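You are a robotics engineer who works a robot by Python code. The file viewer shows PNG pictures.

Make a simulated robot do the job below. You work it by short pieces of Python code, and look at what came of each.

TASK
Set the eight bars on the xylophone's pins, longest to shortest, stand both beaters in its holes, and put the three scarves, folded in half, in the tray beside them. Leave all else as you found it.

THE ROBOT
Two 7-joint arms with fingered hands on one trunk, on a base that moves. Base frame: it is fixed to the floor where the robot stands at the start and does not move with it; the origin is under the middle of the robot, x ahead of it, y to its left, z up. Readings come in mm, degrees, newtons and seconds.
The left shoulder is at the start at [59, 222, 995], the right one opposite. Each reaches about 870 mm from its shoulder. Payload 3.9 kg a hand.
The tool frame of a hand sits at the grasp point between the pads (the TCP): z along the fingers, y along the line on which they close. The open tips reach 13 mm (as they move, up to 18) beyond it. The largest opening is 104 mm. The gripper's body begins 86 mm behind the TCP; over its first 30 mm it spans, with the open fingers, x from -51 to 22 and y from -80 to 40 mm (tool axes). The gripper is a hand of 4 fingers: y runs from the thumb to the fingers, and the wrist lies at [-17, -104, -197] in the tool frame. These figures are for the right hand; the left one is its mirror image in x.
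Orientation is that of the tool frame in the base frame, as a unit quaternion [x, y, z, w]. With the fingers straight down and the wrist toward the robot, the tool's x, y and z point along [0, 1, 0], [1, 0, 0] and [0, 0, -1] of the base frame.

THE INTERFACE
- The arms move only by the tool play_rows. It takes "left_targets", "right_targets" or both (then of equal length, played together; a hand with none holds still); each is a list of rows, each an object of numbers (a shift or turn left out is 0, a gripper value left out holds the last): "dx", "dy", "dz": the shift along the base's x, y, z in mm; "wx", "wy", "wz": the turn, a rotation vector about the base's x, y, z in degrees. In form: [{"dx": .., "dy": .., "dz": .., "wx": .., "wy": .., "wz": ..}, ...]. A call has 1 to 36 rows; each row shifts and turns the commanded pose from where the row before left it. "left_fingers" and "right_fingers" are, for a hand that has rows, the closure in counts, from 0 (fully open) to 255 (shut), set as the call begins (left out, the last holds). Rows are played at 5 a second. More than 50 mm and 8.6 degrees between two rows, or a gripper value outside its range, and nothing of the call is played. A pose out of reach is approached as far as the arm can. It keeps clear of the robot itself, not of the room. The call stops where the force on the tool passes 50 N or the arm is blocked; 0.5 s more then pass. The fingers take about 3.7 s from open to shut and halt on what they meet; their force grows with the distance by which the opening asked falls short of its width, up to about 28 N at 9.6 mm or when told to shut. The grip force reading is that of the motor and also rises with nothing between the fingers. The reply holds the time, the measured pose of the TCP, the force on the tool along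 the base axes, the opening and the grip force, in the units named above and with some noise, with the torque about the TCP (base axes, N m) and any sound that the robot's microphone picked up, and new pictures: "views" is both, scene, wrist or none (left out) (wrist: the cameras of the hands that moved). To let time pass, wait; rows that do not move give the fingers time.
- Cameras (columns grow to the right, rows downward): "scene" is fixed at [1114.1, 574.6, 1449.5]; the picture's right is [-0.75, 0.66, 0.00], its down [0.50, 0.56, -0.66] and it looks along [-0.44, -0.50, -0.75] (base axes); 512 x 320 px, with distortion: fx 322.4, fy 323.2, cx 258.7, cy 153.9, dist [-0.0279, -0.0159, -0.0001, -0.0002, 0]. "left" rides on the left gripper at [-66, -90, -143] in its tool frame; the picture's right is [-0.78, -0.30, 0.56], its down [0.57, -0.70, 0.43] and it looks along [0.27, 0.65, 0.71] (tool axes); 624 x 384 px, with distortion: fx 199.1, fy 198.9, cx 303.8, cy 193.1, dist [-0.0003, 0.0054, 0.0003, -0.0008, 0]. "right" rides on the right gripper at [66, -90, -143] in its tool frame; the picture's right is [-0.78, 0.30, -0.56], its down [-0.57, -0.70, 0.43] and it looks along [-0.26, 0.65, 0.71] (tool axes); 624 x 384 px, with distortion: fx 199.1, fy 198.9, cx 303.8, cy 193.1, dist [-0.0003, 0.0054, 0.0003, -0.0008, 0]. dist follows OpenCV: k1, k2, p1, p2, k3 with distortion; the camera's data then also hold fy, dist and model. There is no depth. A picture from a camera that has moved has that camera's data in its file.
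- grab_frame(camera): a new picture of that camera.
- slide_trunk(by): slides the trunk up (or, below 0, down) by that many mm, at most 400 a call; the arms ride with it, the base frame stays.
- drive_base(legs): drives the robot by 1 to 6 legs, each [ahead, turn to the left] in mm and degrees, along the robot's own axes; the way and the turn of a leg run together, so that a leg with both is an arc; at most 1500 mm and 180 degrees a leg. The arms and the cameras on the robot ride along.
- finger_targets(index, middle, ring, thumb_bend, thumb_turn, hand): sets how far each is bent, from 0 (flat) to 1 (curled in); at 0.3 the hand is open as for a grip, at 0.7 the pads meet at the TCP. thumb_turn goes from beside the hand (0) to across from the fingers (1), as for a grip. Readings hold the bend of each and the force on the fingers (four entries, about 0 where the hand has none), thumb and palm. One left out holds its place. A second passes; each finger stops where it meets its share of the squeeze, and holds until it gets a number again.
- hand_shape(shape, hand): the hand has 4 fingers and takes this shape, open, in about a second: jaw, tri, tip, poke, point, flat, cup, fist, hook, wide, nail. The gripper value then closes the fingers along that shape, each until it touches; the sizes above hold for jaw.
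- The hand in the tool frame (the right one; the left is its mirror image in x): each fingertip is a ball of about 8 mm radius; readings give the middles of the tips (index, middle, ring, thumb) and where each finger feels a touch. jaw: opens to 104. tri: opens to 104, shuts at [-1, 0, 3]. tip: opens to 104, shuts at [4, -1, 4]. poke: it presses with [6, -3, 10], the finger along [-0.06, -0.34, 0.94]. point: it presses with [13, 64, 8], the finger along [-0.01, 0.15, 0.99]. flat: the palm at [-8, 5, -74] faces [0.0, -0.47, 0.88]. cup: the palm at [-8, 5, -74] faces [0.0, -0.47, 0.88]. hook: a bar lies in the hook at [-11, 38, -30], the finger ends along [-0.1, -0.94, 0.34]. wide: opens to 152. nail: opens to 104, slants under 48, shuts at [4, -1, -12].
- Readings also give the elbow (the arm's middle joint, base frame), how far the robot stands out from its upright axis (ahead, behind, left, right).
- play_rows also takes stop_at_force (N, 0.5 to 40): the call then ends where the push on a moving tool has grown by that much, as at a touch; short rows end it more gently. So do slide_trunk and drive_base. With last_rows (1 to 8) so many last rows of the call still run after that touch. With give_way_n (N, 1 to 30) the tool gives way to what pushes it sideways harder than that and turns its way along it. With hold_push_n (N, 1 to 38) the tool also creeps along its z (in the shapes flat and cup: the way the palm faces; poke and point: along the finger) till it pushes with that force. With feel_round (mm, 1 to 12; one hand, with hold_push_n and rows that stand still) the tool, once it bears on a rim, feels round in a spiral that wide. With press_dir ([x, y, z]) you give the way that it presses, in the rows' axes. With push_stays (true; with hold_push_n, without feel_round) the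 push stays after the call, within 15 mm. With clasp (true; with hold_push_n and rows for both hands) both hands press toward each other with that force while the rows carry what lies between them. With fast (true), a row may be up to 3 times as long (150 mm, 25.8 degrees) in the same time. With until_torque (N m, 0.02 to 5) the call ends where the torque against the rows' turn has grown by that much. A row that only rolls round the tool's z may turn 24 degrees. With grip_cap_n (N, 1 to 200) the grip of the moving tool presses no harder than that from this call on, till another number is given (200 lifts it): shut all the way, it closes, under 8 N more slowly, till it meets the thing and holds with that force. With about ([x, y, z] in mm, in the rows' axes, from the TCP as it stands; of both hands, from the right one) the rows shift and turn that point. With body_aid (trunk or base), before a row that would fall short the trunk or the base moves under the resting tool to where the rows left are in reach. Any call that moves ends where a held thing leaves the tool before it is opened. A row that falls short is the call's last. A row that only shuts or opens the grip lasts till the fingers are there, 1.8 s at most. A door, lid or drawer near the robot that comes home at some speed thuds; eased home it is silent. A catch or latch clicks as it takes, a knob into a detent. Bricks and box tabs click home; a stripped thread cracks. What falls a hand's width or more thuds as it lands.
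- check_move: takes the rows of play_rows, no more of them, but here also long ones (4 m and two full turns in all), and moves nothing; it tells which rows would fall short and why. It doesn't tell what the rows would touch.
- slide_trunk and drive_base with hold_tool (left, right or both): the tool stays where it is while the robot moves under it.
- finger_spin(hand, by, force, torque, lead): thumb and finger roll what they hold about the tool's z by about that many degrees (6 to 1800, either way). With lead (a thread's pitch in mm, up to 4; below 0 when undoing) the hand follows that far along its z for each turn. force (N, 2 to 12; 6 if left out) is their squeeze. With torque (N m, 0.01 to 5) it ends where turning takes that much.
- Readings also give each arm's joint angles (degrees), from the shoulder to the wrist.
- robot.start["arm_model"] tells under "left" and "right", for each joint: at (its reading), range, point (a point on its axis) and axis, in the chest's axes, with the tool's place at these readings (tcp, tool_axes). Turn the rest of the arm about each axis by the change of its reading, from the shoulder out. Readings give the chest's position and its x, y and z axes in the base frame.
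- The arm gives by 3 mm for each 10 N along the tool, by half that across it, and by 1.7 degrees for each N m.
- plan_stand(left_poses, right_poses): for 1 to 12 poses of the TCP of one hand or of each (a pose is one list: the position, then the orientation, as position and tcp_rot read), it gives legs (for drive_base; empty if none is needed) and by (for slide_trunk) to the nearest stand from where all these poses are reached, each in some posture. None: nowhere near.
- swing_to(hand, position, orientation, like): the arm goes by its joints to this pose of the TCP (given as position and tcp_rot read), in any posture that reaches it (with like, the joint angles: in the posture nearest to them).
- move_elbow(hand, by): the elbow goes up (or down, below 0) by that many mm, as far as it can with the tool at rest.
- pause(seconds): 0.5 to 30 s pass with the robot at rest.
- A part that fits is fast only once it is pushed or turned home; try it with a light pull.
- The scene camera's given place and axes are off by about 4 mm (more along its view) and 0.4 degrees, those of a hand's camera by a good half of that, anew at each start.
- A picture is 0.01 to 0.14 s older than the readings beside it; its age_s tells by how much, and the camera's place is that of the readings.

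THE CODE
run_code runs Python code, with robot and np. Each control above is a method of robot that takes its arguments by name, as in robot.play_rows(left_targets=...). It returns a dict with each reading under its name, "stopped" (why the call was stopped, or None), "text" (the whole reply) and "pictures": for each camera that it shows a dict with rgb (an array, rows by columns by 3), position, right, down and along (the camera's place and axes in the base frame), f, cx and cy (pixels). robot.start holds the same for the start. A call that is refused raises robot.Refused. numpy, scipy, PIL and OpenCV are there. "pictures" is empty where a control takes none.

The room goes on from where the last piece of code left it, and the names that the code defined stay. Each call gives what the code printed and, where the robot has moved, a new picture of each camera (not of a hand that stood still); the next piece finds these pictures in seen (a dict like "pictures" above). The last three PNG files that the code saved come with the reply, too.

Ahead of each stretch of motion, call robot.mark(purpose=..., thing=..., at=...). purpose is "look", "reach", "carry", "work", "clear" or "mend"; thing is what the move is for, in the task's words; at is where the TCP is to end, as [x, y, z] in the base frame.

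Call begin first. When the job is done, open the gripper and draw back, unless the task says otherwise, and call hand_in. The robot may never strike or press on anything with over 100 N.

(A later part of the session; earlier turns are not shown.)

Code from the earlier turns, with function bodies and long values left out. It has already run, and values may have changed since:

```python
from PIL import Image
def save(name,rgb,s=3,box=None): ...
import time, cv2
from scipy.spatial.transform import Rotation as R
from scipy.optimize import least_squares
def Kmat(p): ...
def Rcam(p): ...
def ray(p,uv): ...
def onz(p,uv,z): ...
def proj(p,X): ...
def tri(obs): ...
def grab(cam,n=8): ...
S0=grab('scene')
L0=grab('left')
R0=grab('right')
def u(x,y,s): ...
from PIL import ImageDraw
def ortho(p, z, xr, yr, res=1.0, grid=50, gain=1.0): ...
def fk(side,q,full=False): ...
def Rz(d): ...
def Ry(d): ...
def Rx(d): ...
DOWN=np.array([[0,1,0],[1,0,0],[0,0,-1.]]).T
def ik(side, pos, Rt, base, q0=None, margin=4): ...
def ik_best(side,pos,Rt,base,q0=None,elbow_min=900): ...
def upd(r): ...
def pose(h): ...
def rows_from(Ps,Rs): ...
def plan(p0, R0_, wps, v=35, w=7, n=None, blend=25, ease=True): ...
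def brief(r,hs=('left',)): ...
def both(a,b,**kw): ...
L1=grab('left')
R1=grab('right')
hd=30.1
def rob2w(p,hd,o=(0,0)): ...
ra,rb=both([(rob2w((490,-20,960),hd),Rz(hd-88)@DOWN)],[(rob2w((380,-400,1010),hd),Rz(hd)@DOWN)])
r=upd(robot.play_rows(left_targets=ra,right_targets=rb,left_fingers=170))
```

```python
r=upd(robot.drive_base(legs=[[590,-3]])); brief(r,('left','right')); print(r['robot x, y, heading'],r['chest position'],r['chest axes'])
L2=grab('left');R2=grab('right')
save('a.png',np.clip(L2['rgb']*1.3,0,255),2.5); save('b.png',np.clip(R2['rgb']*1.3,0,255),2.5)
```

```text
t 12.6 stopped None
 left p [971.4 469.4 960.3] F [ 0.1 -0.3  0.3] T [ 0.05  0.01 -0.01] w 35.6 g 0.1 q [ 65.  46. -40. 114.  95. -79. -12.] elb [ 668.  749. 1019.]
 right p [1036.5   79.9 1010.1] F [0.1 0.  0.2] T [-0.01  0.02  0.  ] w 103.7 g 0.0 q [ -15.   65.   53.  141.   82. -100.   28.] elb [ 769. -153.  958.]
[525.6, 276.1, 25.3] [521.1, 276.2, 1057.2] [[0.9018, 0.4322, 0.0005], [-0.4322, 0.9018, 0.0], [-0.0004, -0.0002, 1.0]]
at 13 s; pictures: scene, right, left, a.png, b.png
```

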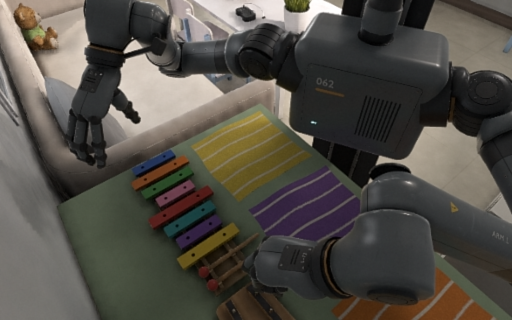

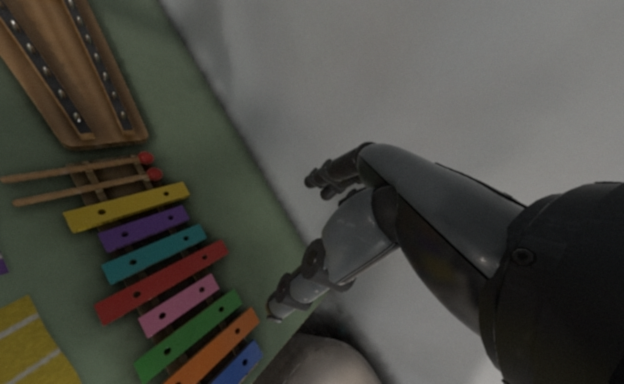

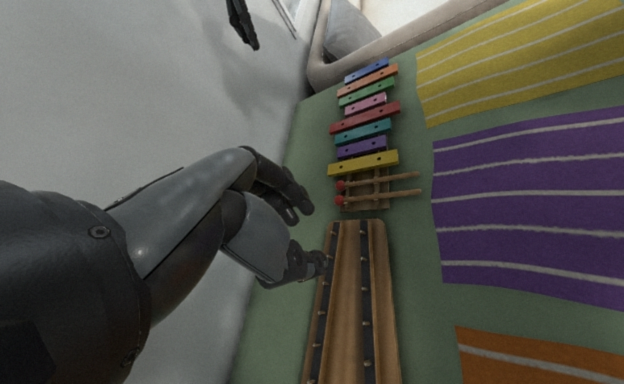

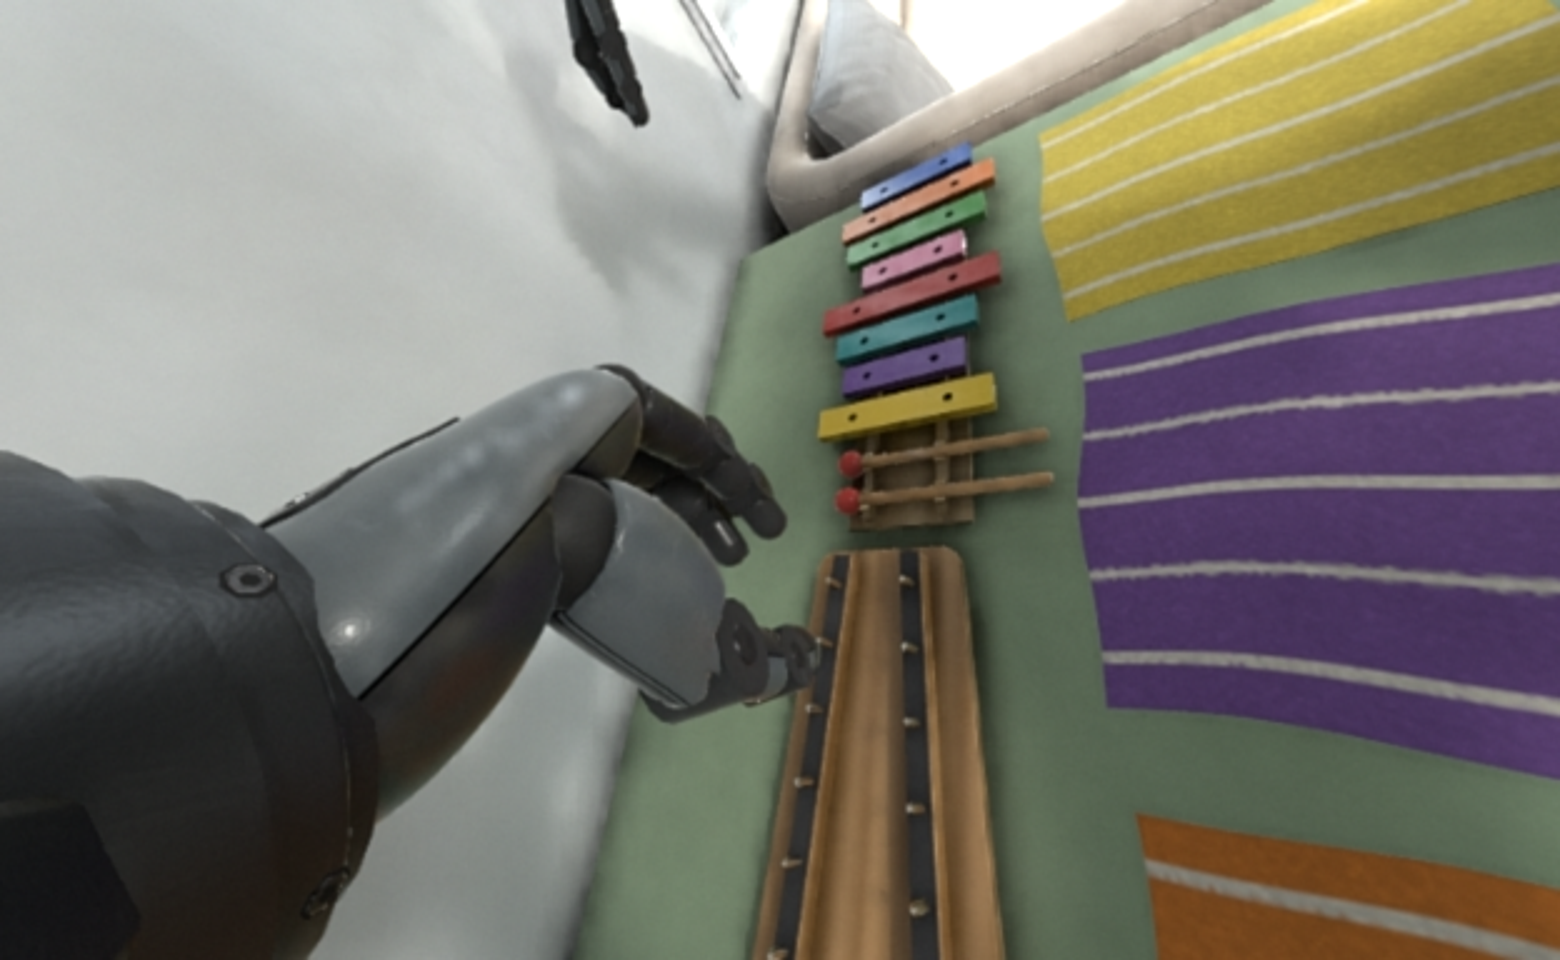

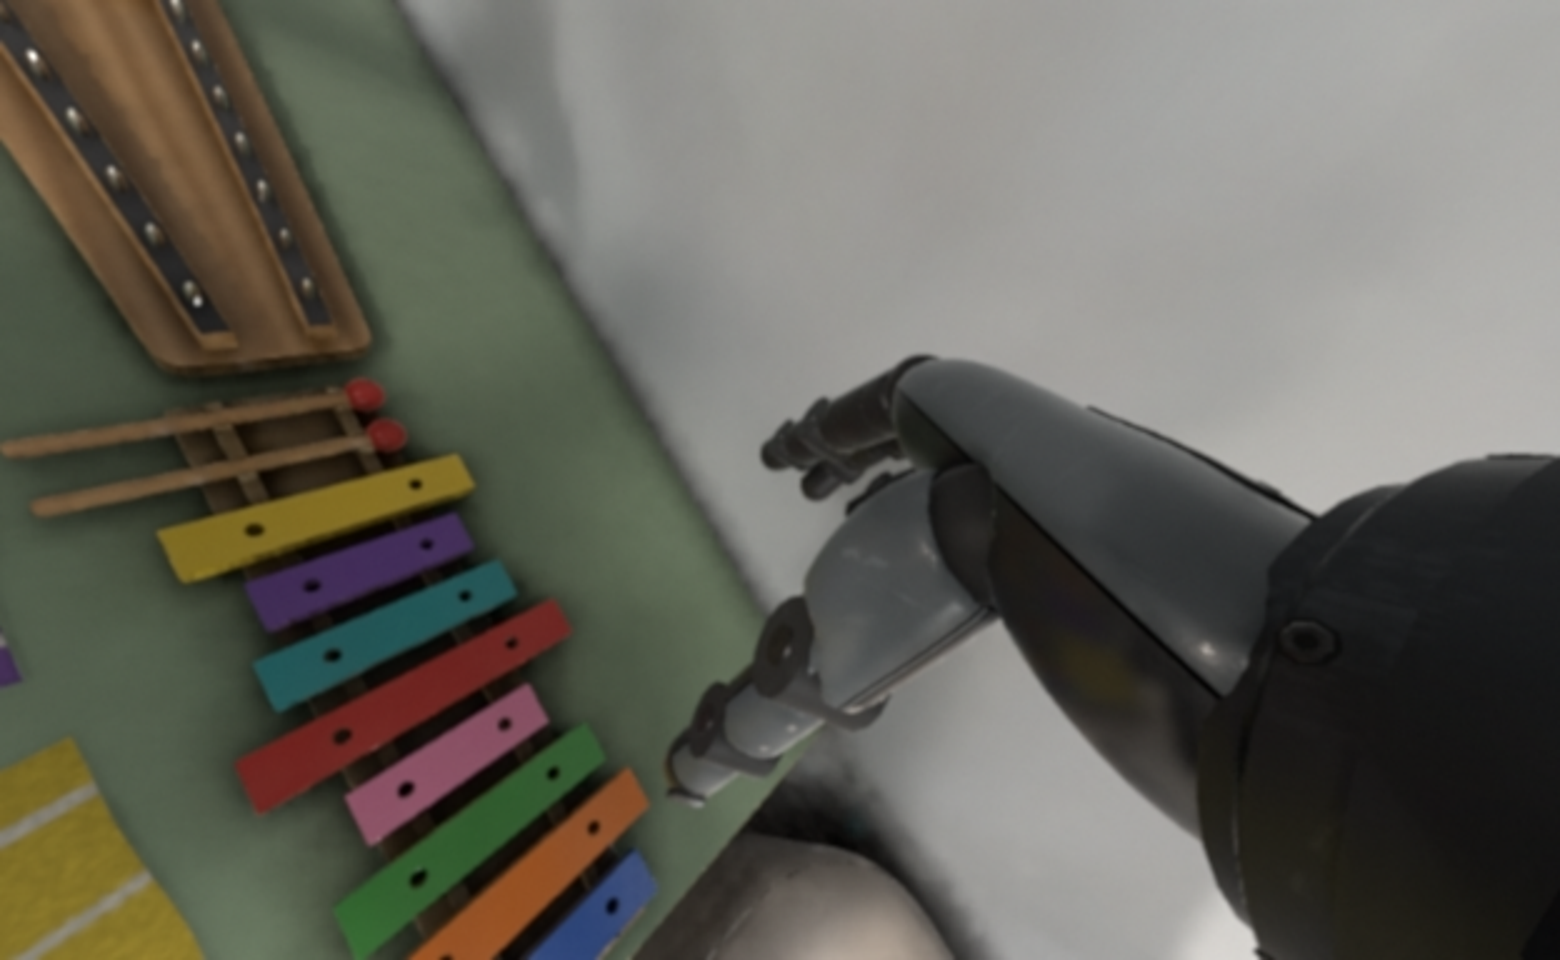

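```python
S2=grab('scene')
r=upd(robot.drive_base(legs=[[0,-31]])); brief(r,('left','right')); print(r['robot x, y, heading'],r['chest position'],r['chest axes'])
L3=grab('left');R3=grab('right');S3=grab('scene')
save('a.png',np.clip(L3['rgb']*1.3,0,255),2.5); save('b.png',np.clip(R3['rgb']*1.3,0,255),2.5)
```

```text
t 14.7 stopped None
 left p [1007.9  212.6  960.3] F [0.2 0.3 0.5] T [-0.01  0.01  0.  ] w 35.6 g 0.0 q [ 65.  46. -40. 114.  95. -79. -12.] elb [ 889.  608. 1019.]
 right p [ 865.2 -155.  1010.4] F [-0.1  0.  -0.3] T [ 0.01 -0.04  0.  ] w 103.7 g 0.0 q [ -14.   65.   53.  141.   83. -100.   28.] elb [ 516. -220.  958.]
[523.1, 278.4, -4.8] [521.7, 276.5, 1057.1] [[0.9961, -0.0877, -0.0002], [0.0877, 0.9961, -0.0002], [0.0002, 0.0002, 1.0]]
at 15 s; pictures: scene, right, left, a.png, b.png
```

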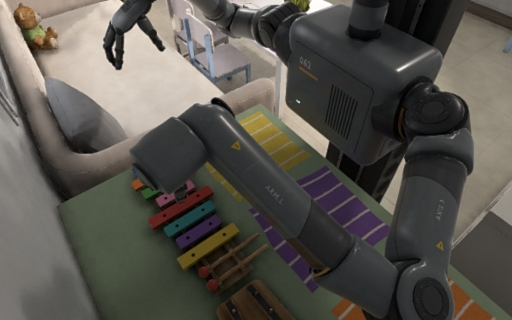

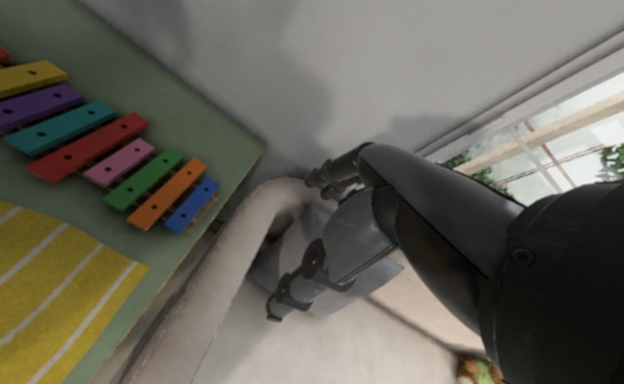

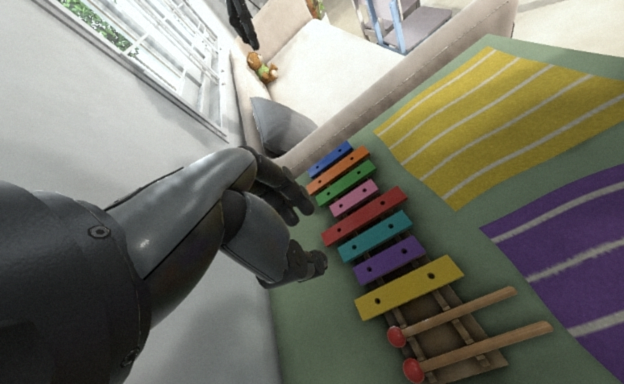

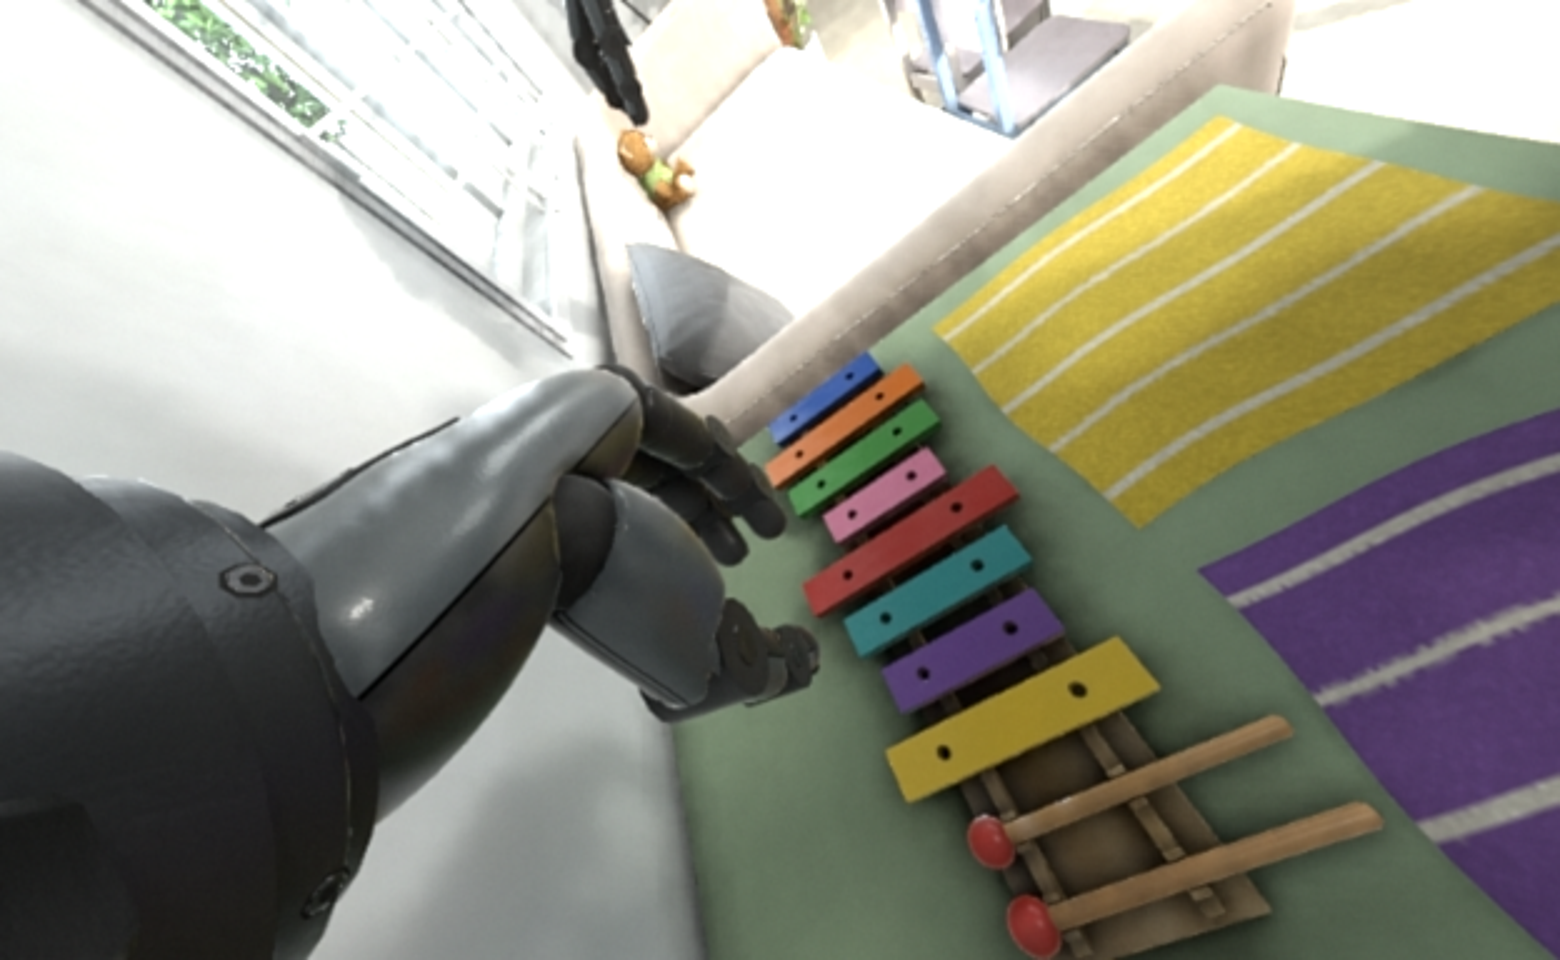

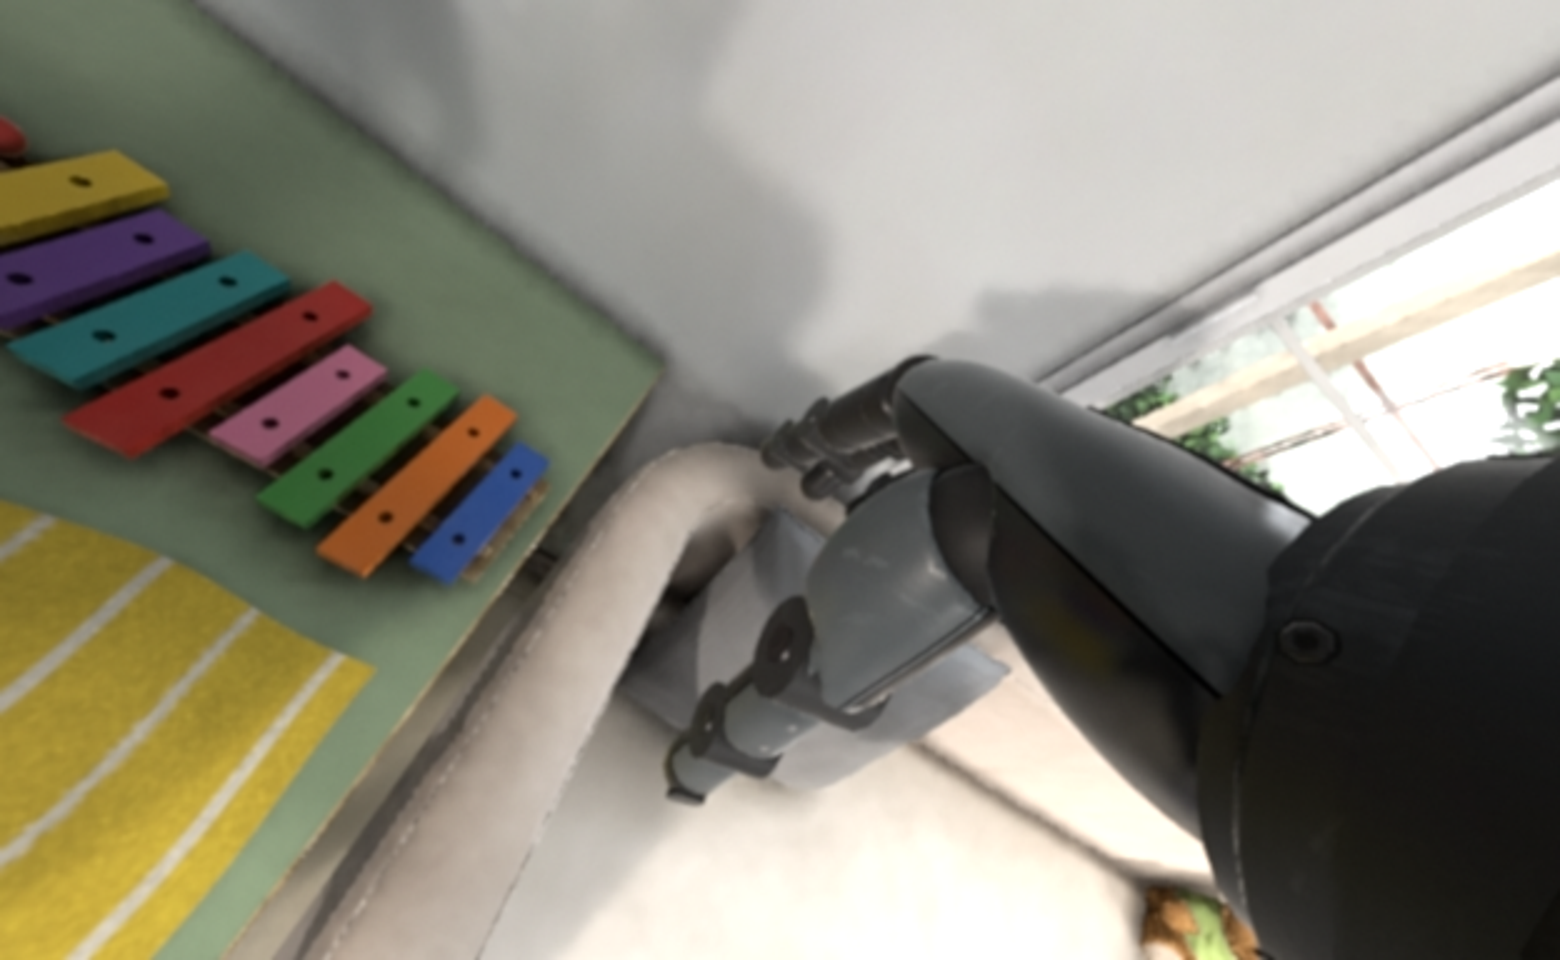

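```python
def patch(p,c,half=12,res=0.25,ax=None):
    # rectified patch on the horizontal plane through c; rows: +x up, columns: +y left
    n=int(2*half/res)+1; g=np.linspace(half,-half,n); X,Y=np.meshgrid(g,g,indexing='ij')
    Pts=np.c_[X.ravel()+c[0],Y.ravel()+c[1],np.full(X.size,c[2])]
    uv=proj(p,Pts).astype(np.float32)
    return cv2.remap(np.asarray(p['rgb'],np.float32),uv[:,0].reshape(n,n),uv[:,1].reshape(n,n),cv2.INTER_CUBIC),X,Y
from scipy import ndimage as ndi
def find_hole(p,c,search=7):
    c=np.array(c,float)
    uv=proj(p,c)
    if not(4<uv[0]<p['rgb'].shape[1]-5 and 4<uv[1]<p['rgb'].shape[0]-5): return None
    im,X,Y=patch(p,c,search+10,0.5); g=im.max(2)
    a=ndi.gaussian_filter(g,4); b=ndi.gaussian_filter(g,10); s=(a-b)/(b+5)
    s[(X**2+Y**2)>search**2]=9
    i=np.unravel_index(s.argmin(),s.shape); c=c+[X[i],Y[i],0]
    for it in range(3):
        im,X,Y=patch(p,c,10,0.25); g=im.max(2); r=np.hypot(X,Y)
        bg=np.median(g[(r>7)&(r<9.5)]); w=np.clip((bg-g)/bg-0.12,0,None)*(r<7)
        if w.sum()<1: return None
        c=c+[(w*X).sum()/w.sum(),(w*Y).sum()/w.sum(),0]
    return proj(p,c),c,float(w.max()+.12)
names=['red','orange','yellow','green','teal','blue','purple','pink']
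LEN=dict(zip(names,[170,160,150,140,130,120,110,100]))
hp={'yellow':[(639,400),(655,166)],'purple':[(764,378),(777,205)],'teal':[(887,402),(899,199)],'red':[(1008,441),(1025,176)],'pink':[(1133,412),(1144,257)],'green':[(1254,453),(1268,235)],'orange':[(1375,477),(1393,228)],'blue':[(1500,455),(1514,268)]}
H0={k:[np.array([1080-v*.35,480-uu*.35,771]) for uu,v in hp[k]] for k in names}
views=dict(S0=S0,L0=L0,R0=R0,L2=L2,R2=R2,L3=L3,R3=R3)
OBS=[]
for vn,p in views.items():
    out=[]
    for k in names:
        for j in (0,1):
            h=find_hole(p,H0[k][j],9)
            if h and h[2]>0.35: OBS.append((vn,k,j,h[0])); out.append(h[1][:2]-H0[k][j][:2])
    out=np.array(out); print(vn,len(out),np.median(out,0),out.std(0)); 
    if vn in('L3','L2','R2'): print(out.T)
```

```text
S0 16 [-0.08 -0.06] [0.2  0.11]
L0 3 [-1.23 -0.57] [0.49 0.1 ]
R0 4 [-4.31  7.05] [0.39 0.28]
L2 14 [-0.4  -9.73] [3.13 1.38]
[[  3.26  -3.47  -1.53   4.7   -1.14  -0.71  -5.64  -5.95  -4.45   0.15   1.13   2.89   0.09  -0.08]
 [ -9.42 -10.02  -8.22  -7.85 -11.71 -11.47  -7.26  -7.52  -9.13  -9.83 -11.14 -10.56  -9.86  -9.62]]
R2 14 [1.58 1.72] [0.39 0.3 ]
[[1.44 1.49 1.26 2.23 2.41 1.49 1.36 2.06 1.87 1.21 2.24 1.77 1.29 1.67]
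 [2.15 1.24 1.69 1.99 1.61 1.84 1.26 2.03 1.03 1.81 1.54 1.69 1.77 1.75]]
L3 16 [6.84 5.66] [0.89 0.7 ]
[[6.78 6.1  8.04 7.41 5.91 5.42 7.83 7.47 6.83 6.09 8.33 7.84 6.33 5.4  6.86 6.88]
 [5.41 5.45 6.11 6.59 4.64 4.78 5.87 5.98 5.42 4.79 6.71 6.97 4.81 5.17 5.89 5.9 ]]
code14:19: RuntimeWarning: divide by zero encountered in divide
  bg=np.median(g[(r>7)&(r<9.5)]); w=np.clip((bg-g)/bg-0.12,0,None)*(r<7)
code14:19: RuntimeWarning: invalid value encountered in divide
  bg=np.median(g[(r>7)&(r<9.5)]); w=np.clip((bg-g)/bg-0.12,0,None)*(r<7)
code14:19: RuntimeWarning: invalid value encountered in multiply
  bg=np.median(g[(r>7)&(r<9.5)]); w=np.clip((bg-g)/bg-0.12,0,None)*(r<7)
code14:21: RuntimeWarning: invalid value encountered in multiply
  c=c+[(w*X).sum()/w.sum(),(w*Y).sum()/w.sum(),0]
R3 14 [0.89 1.89] [0.44 0.34]
at 15 s; pictures: none, as the robot has not moved
```

```python
import warnings; warnings.filterwarnings('ignore')
offs=dict(S0=(0,0),L0=(-1.2,-.6),R0=(-4.3,7),L2=(0,-14),R2=(1.6,1.7),L3=(6.8,5.7),R3=(.9,1.9))
OBS=[]
for vn in ['S0','L2','R2','L3','R3']:
    p=views[vn]; out=[]
    for k in names:
        for j in (0,1):
            h=find_hole(p,H0[k][j]+[*offs[vn],0],5 if vn!='L2' else 6)
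            if h and h[2]>0.25: OBS.append((vn,k,j,h[0])); out.append(h[1][:2]-H0[k][j][:2])
    out=np.array(out); print(vn,len(out),np.median(out,0),out.std(0))
    if vn=='L2': print(out.T)
im=Image.fromarray(np.clip(L2['rgb']*1.5,0,255).astype(np.uint8)).crop((310,45,430,215)).resize((840,1190),Image.BICUBIC); d=ImageDraw.Draw(im)
for vn,k,j,uv in OBS:
    if vn=='L2': x,y=(uv[0]-310+.5)*7,(uv[1]-45+.5)*7; d.ellipse([x-3,y-3,x+3,y+3],outline='white')
im.save('a.png')
```

```text
S0 16 [-0.08 -0.06] [0.2  0.11]
L2 14 [ 0.12 -9.81] [2.91 1.29]
[[  3.44  -3.99  -0.96   0.16  -0.95  -4.2   -2.39   0.09  -3.45   2.43   1.29   4.42   3.98   3.47]
 [ -9.46  -9.92  -8.3   -7.73 -11.76 -11.2   -7.46  -8.21  -9.21 -10.13 -11.14 -10.62 -10.14  -9.7 ]]
R2 14 [1.58 1.72] [0.39 0.3 ]
L3 16 [6.84 5.66] [0.89 0.7 ]
R3 15 [0.83 1.9 ] [0.54 0.75]
at 15 s; pictures: a.png
```

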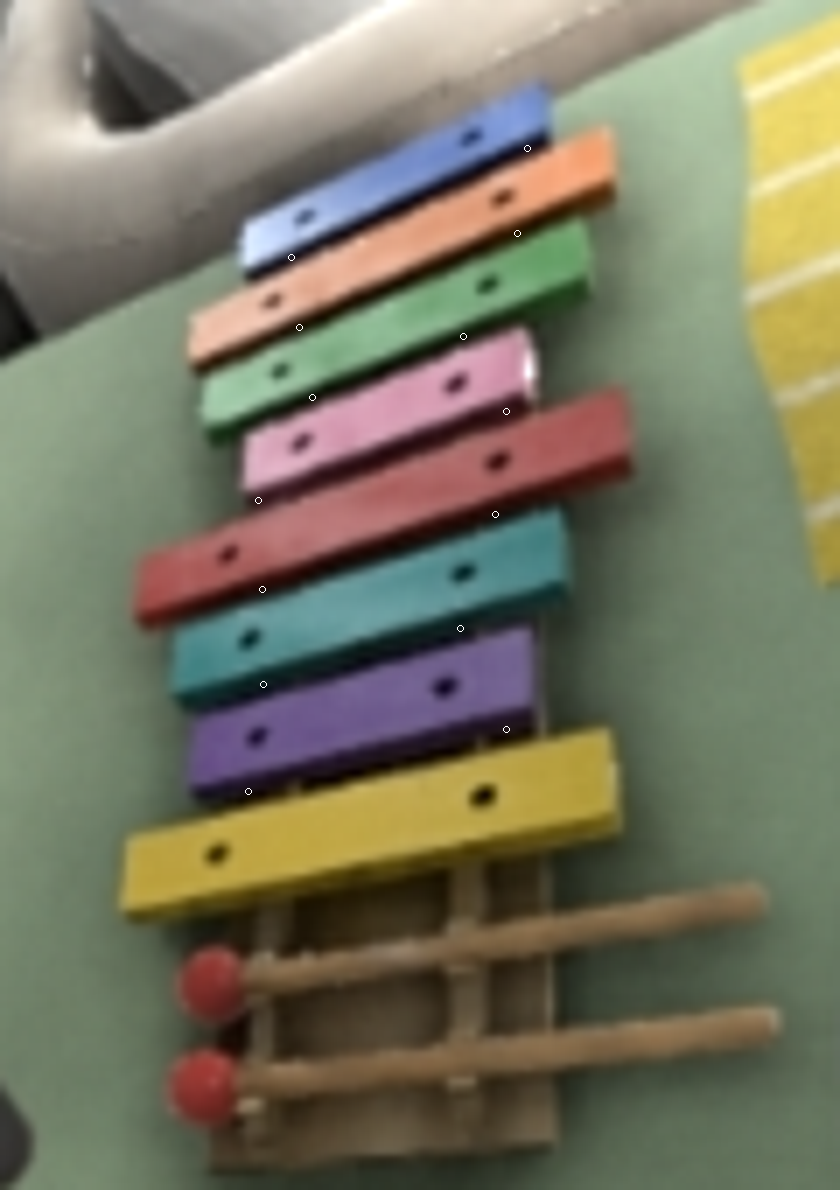

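```python
offs['L2']=(7,9); offs['L0']=(8,4)
OBS=[]
for vn in ['S0','L0','L2','R2','L3','R3']:
    p=views[vn]; out=[];tmp=[]
    for k in names:
        for j in (0,1):
            h=find_hole(p,H0[k][j]+[*offs[vn],0],5)
            if h and h[2]>0.2: tmp.append((vn,k,j,h[0])); out.append(h[1][:2]-H0[k][j][:2])
    out=np.array(out); md=np.median(out,0); ok=np.linalg.norm(out-md,axis=1)<(4 if vn[0]=='L' else 1.8)
    OBS+=[t for t,o in zip(tmp,ok) if o]; print(vn,ok.sum(),md,out[ok].std(0))
def corr(p,x):
    # x: translation (mm) and rotation (deg) of the camera, in base axes
    q=dict(p); D=R.from_rotvec(np.radians(x[3:6])).as_matrix(); M=Rcam(p)@D.T
    q['position']=np.array(p['position'],float)+x[:3]; q['right'],q['down'],q['along']=M; return q
vns=['S0','L0','L2','R2','L3','R3']
def unpack(x):
    H={k:[np.r_[x[4*i+2*j:4*i+2*j+2],x[32]] for j in(0,1)] for i,k in enumerate(names)}
    C={vn:x[33+6*i:39+6*i] for i,vn in enumerate(vns)}
    return H,C
def fres(x):
    H,C=unpack(x); V={vn:corr(views[vn],C[vn]) for vn in vns}
    e=[(proj(V[vn],H[k][j])-uv)/0.12 for vn,k,j,uv in OBS]
    e+=[C[vn]/np.array([4,4,4,.5,.5,.5]) for vn in vns]
    return np.concatenate(e)
x0=np.r_[np.concatenate([np.r_[H0[k][0][:2],H0[k][1][:2]] for k in names]),771,np.zeros(6*len(vns))]
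s=least_squares(fres,x0,loss='soft_l1'); HB,CB=unpack(s.x)
print('rms px',np.sqrt(np.mean((fres(s.x)[:2*len(OBS)]*.12)**2)))
for vn in vns: print(vn,CB[vn])
for k in names:
    a,b=HB[k]; print(k,(a+b)/2,'spacing %.2f'%np.linalg.norm(a-b),'ratio %.4f'%(np.linalg.norm(a-b)/LEN[k]),'yaw %.2f'%np.degrees(np.arctan2(*(b-a)[1::-1])))
ZB=HB['red'][0][2]
ortho(corr(L3,CB['L3']),ZB,(860,1070),(30,370),0.25,gain=1.6,grid=10).save('a.png')
ortho(corr(R2,CB['R2']),ZB,(860,1070),(-50,290),0.25,gain=1.8,grid=10).save('b.png')
```

```text
S0 16 [-0.08 -0.06] [0.2  0.11]
L0 15 [-0.93 -0.75] [1.4 0.7]
L2 16 [ 7.69 11.29] [0.88 1.2 ]
R2 14 [1.58 1.72] [0.39 0.3 ]
L3 16 [6.84 5.66] [0.89 0.7 ]
R3 14 [0.83 1.9 ] [0.44 0.34]
rms px 0.05903575771228595
S0 [ 0.74  3.5  -0.39 -0.03 -0.19 -0.09]
L0 [-0.28 -0.1   1.86 -0.1   0.28  0.41]
L2 [-1.97 -2.26  0.53 -0.17  0.17 -0.6 ]
R2 [ 0.67  0.6  -1.43 -0.07  0.11  0.07]
L3 [-0.96 -1.53  0.9   0.    0.42 -0.56]
R3 [ 1.72  0.27 -1.43 -0.11  0.17  0.05]
red [973.55 126.2  768.31] spacing 93.32 ratio 0.5489 yaw -4.10
orange [958.07  -2.89 768.31] spacing 87.58 ratio 0.5474 yaw -4.04
yellow [983.09 255.84 768.31] spacing 82.42 ratio 0.5494 yaw -4.31
green [961.17  40.19 768.31] spacing 76.61 ratio 0.5472 yaw -4.04
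teal [976.77 169.43 768.31] spacing 71.26 ratio 0.5481 yaw -3.99
blue [954.87 -45.97 768.31] spacing 65.72 ratio 0.5477 yaw -4.19
purple [979.89 212.53 768.31] spacing 60.38 ratio 0.5489 yaw -4.24
pink [964.48  83.37 768.31] spacing 54.88 ratio 0.5488 yaw -4.13
at 15 s; pictures: a.png, b.png
```

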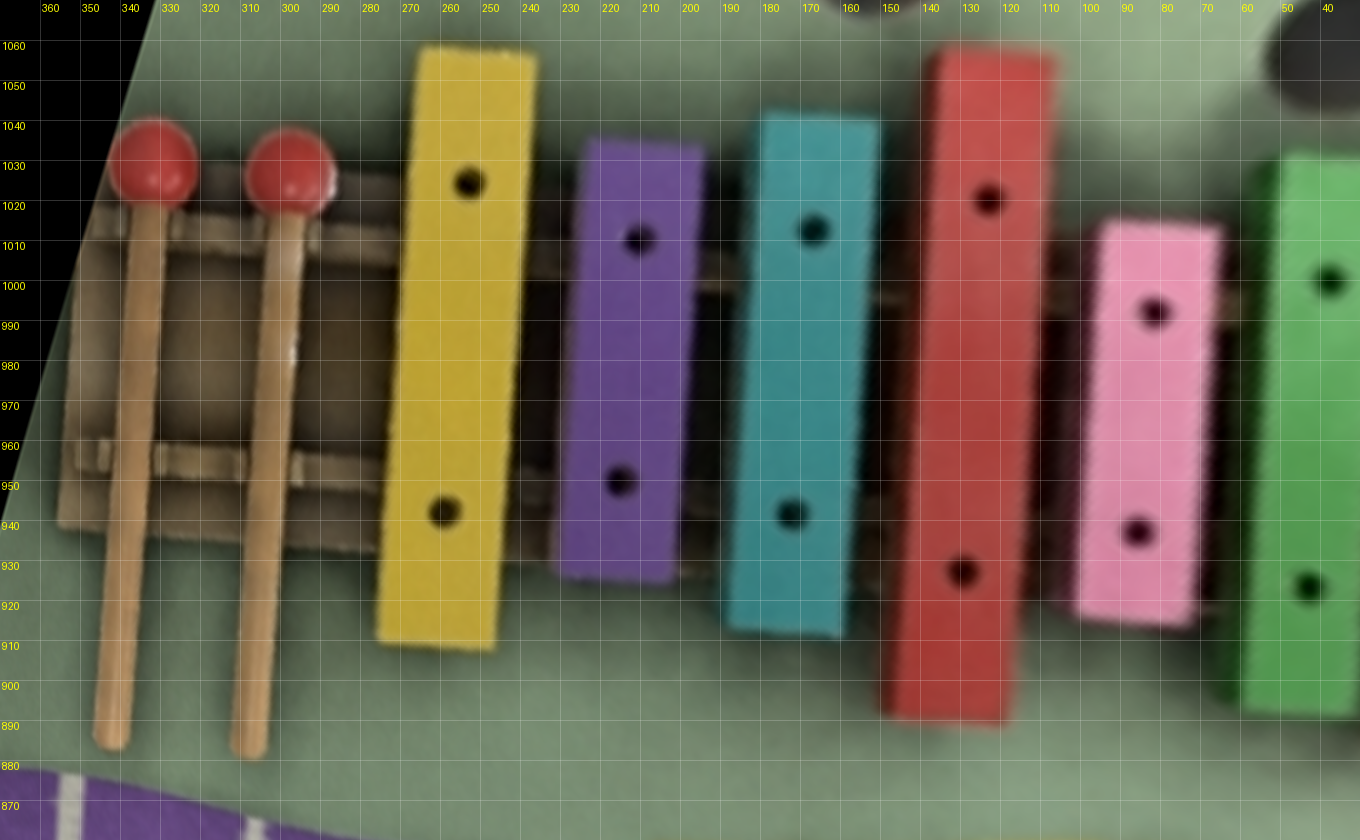

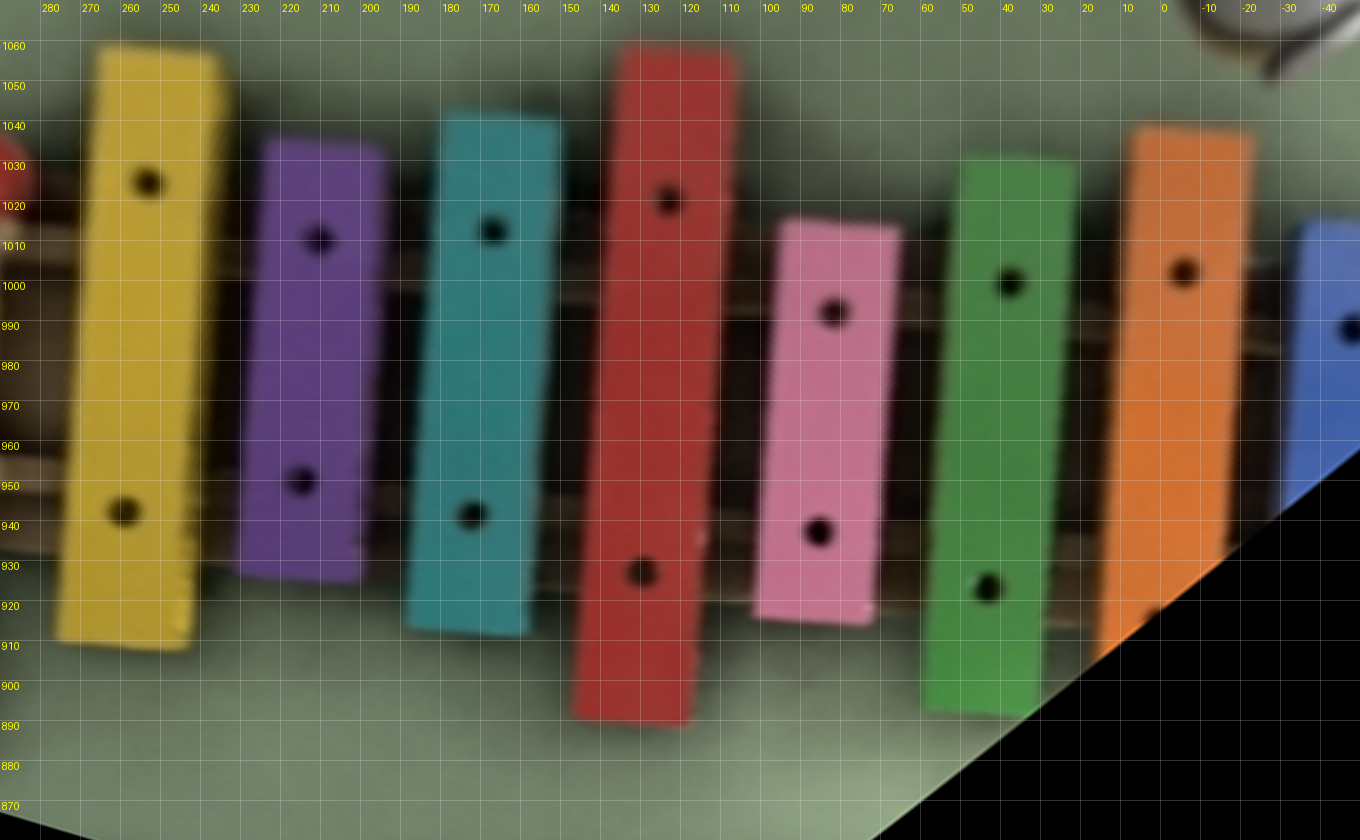

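```python
V={vn:corr(views[vn],CB[vn]) for vn in vns}
save('a.png',np.clip(L2['rgb']*2,0,255),8,(290,210,410,384))
save('b.png',np.clip(R2['rgb']*2,0,255),8,(0,0,160,160))
save('c.png',np.clip(L1['rgb']*1.8,0,255),11,(295,10,420,100))
```

```text
at 15 s; pictures: a.png, b.png, c.png
```

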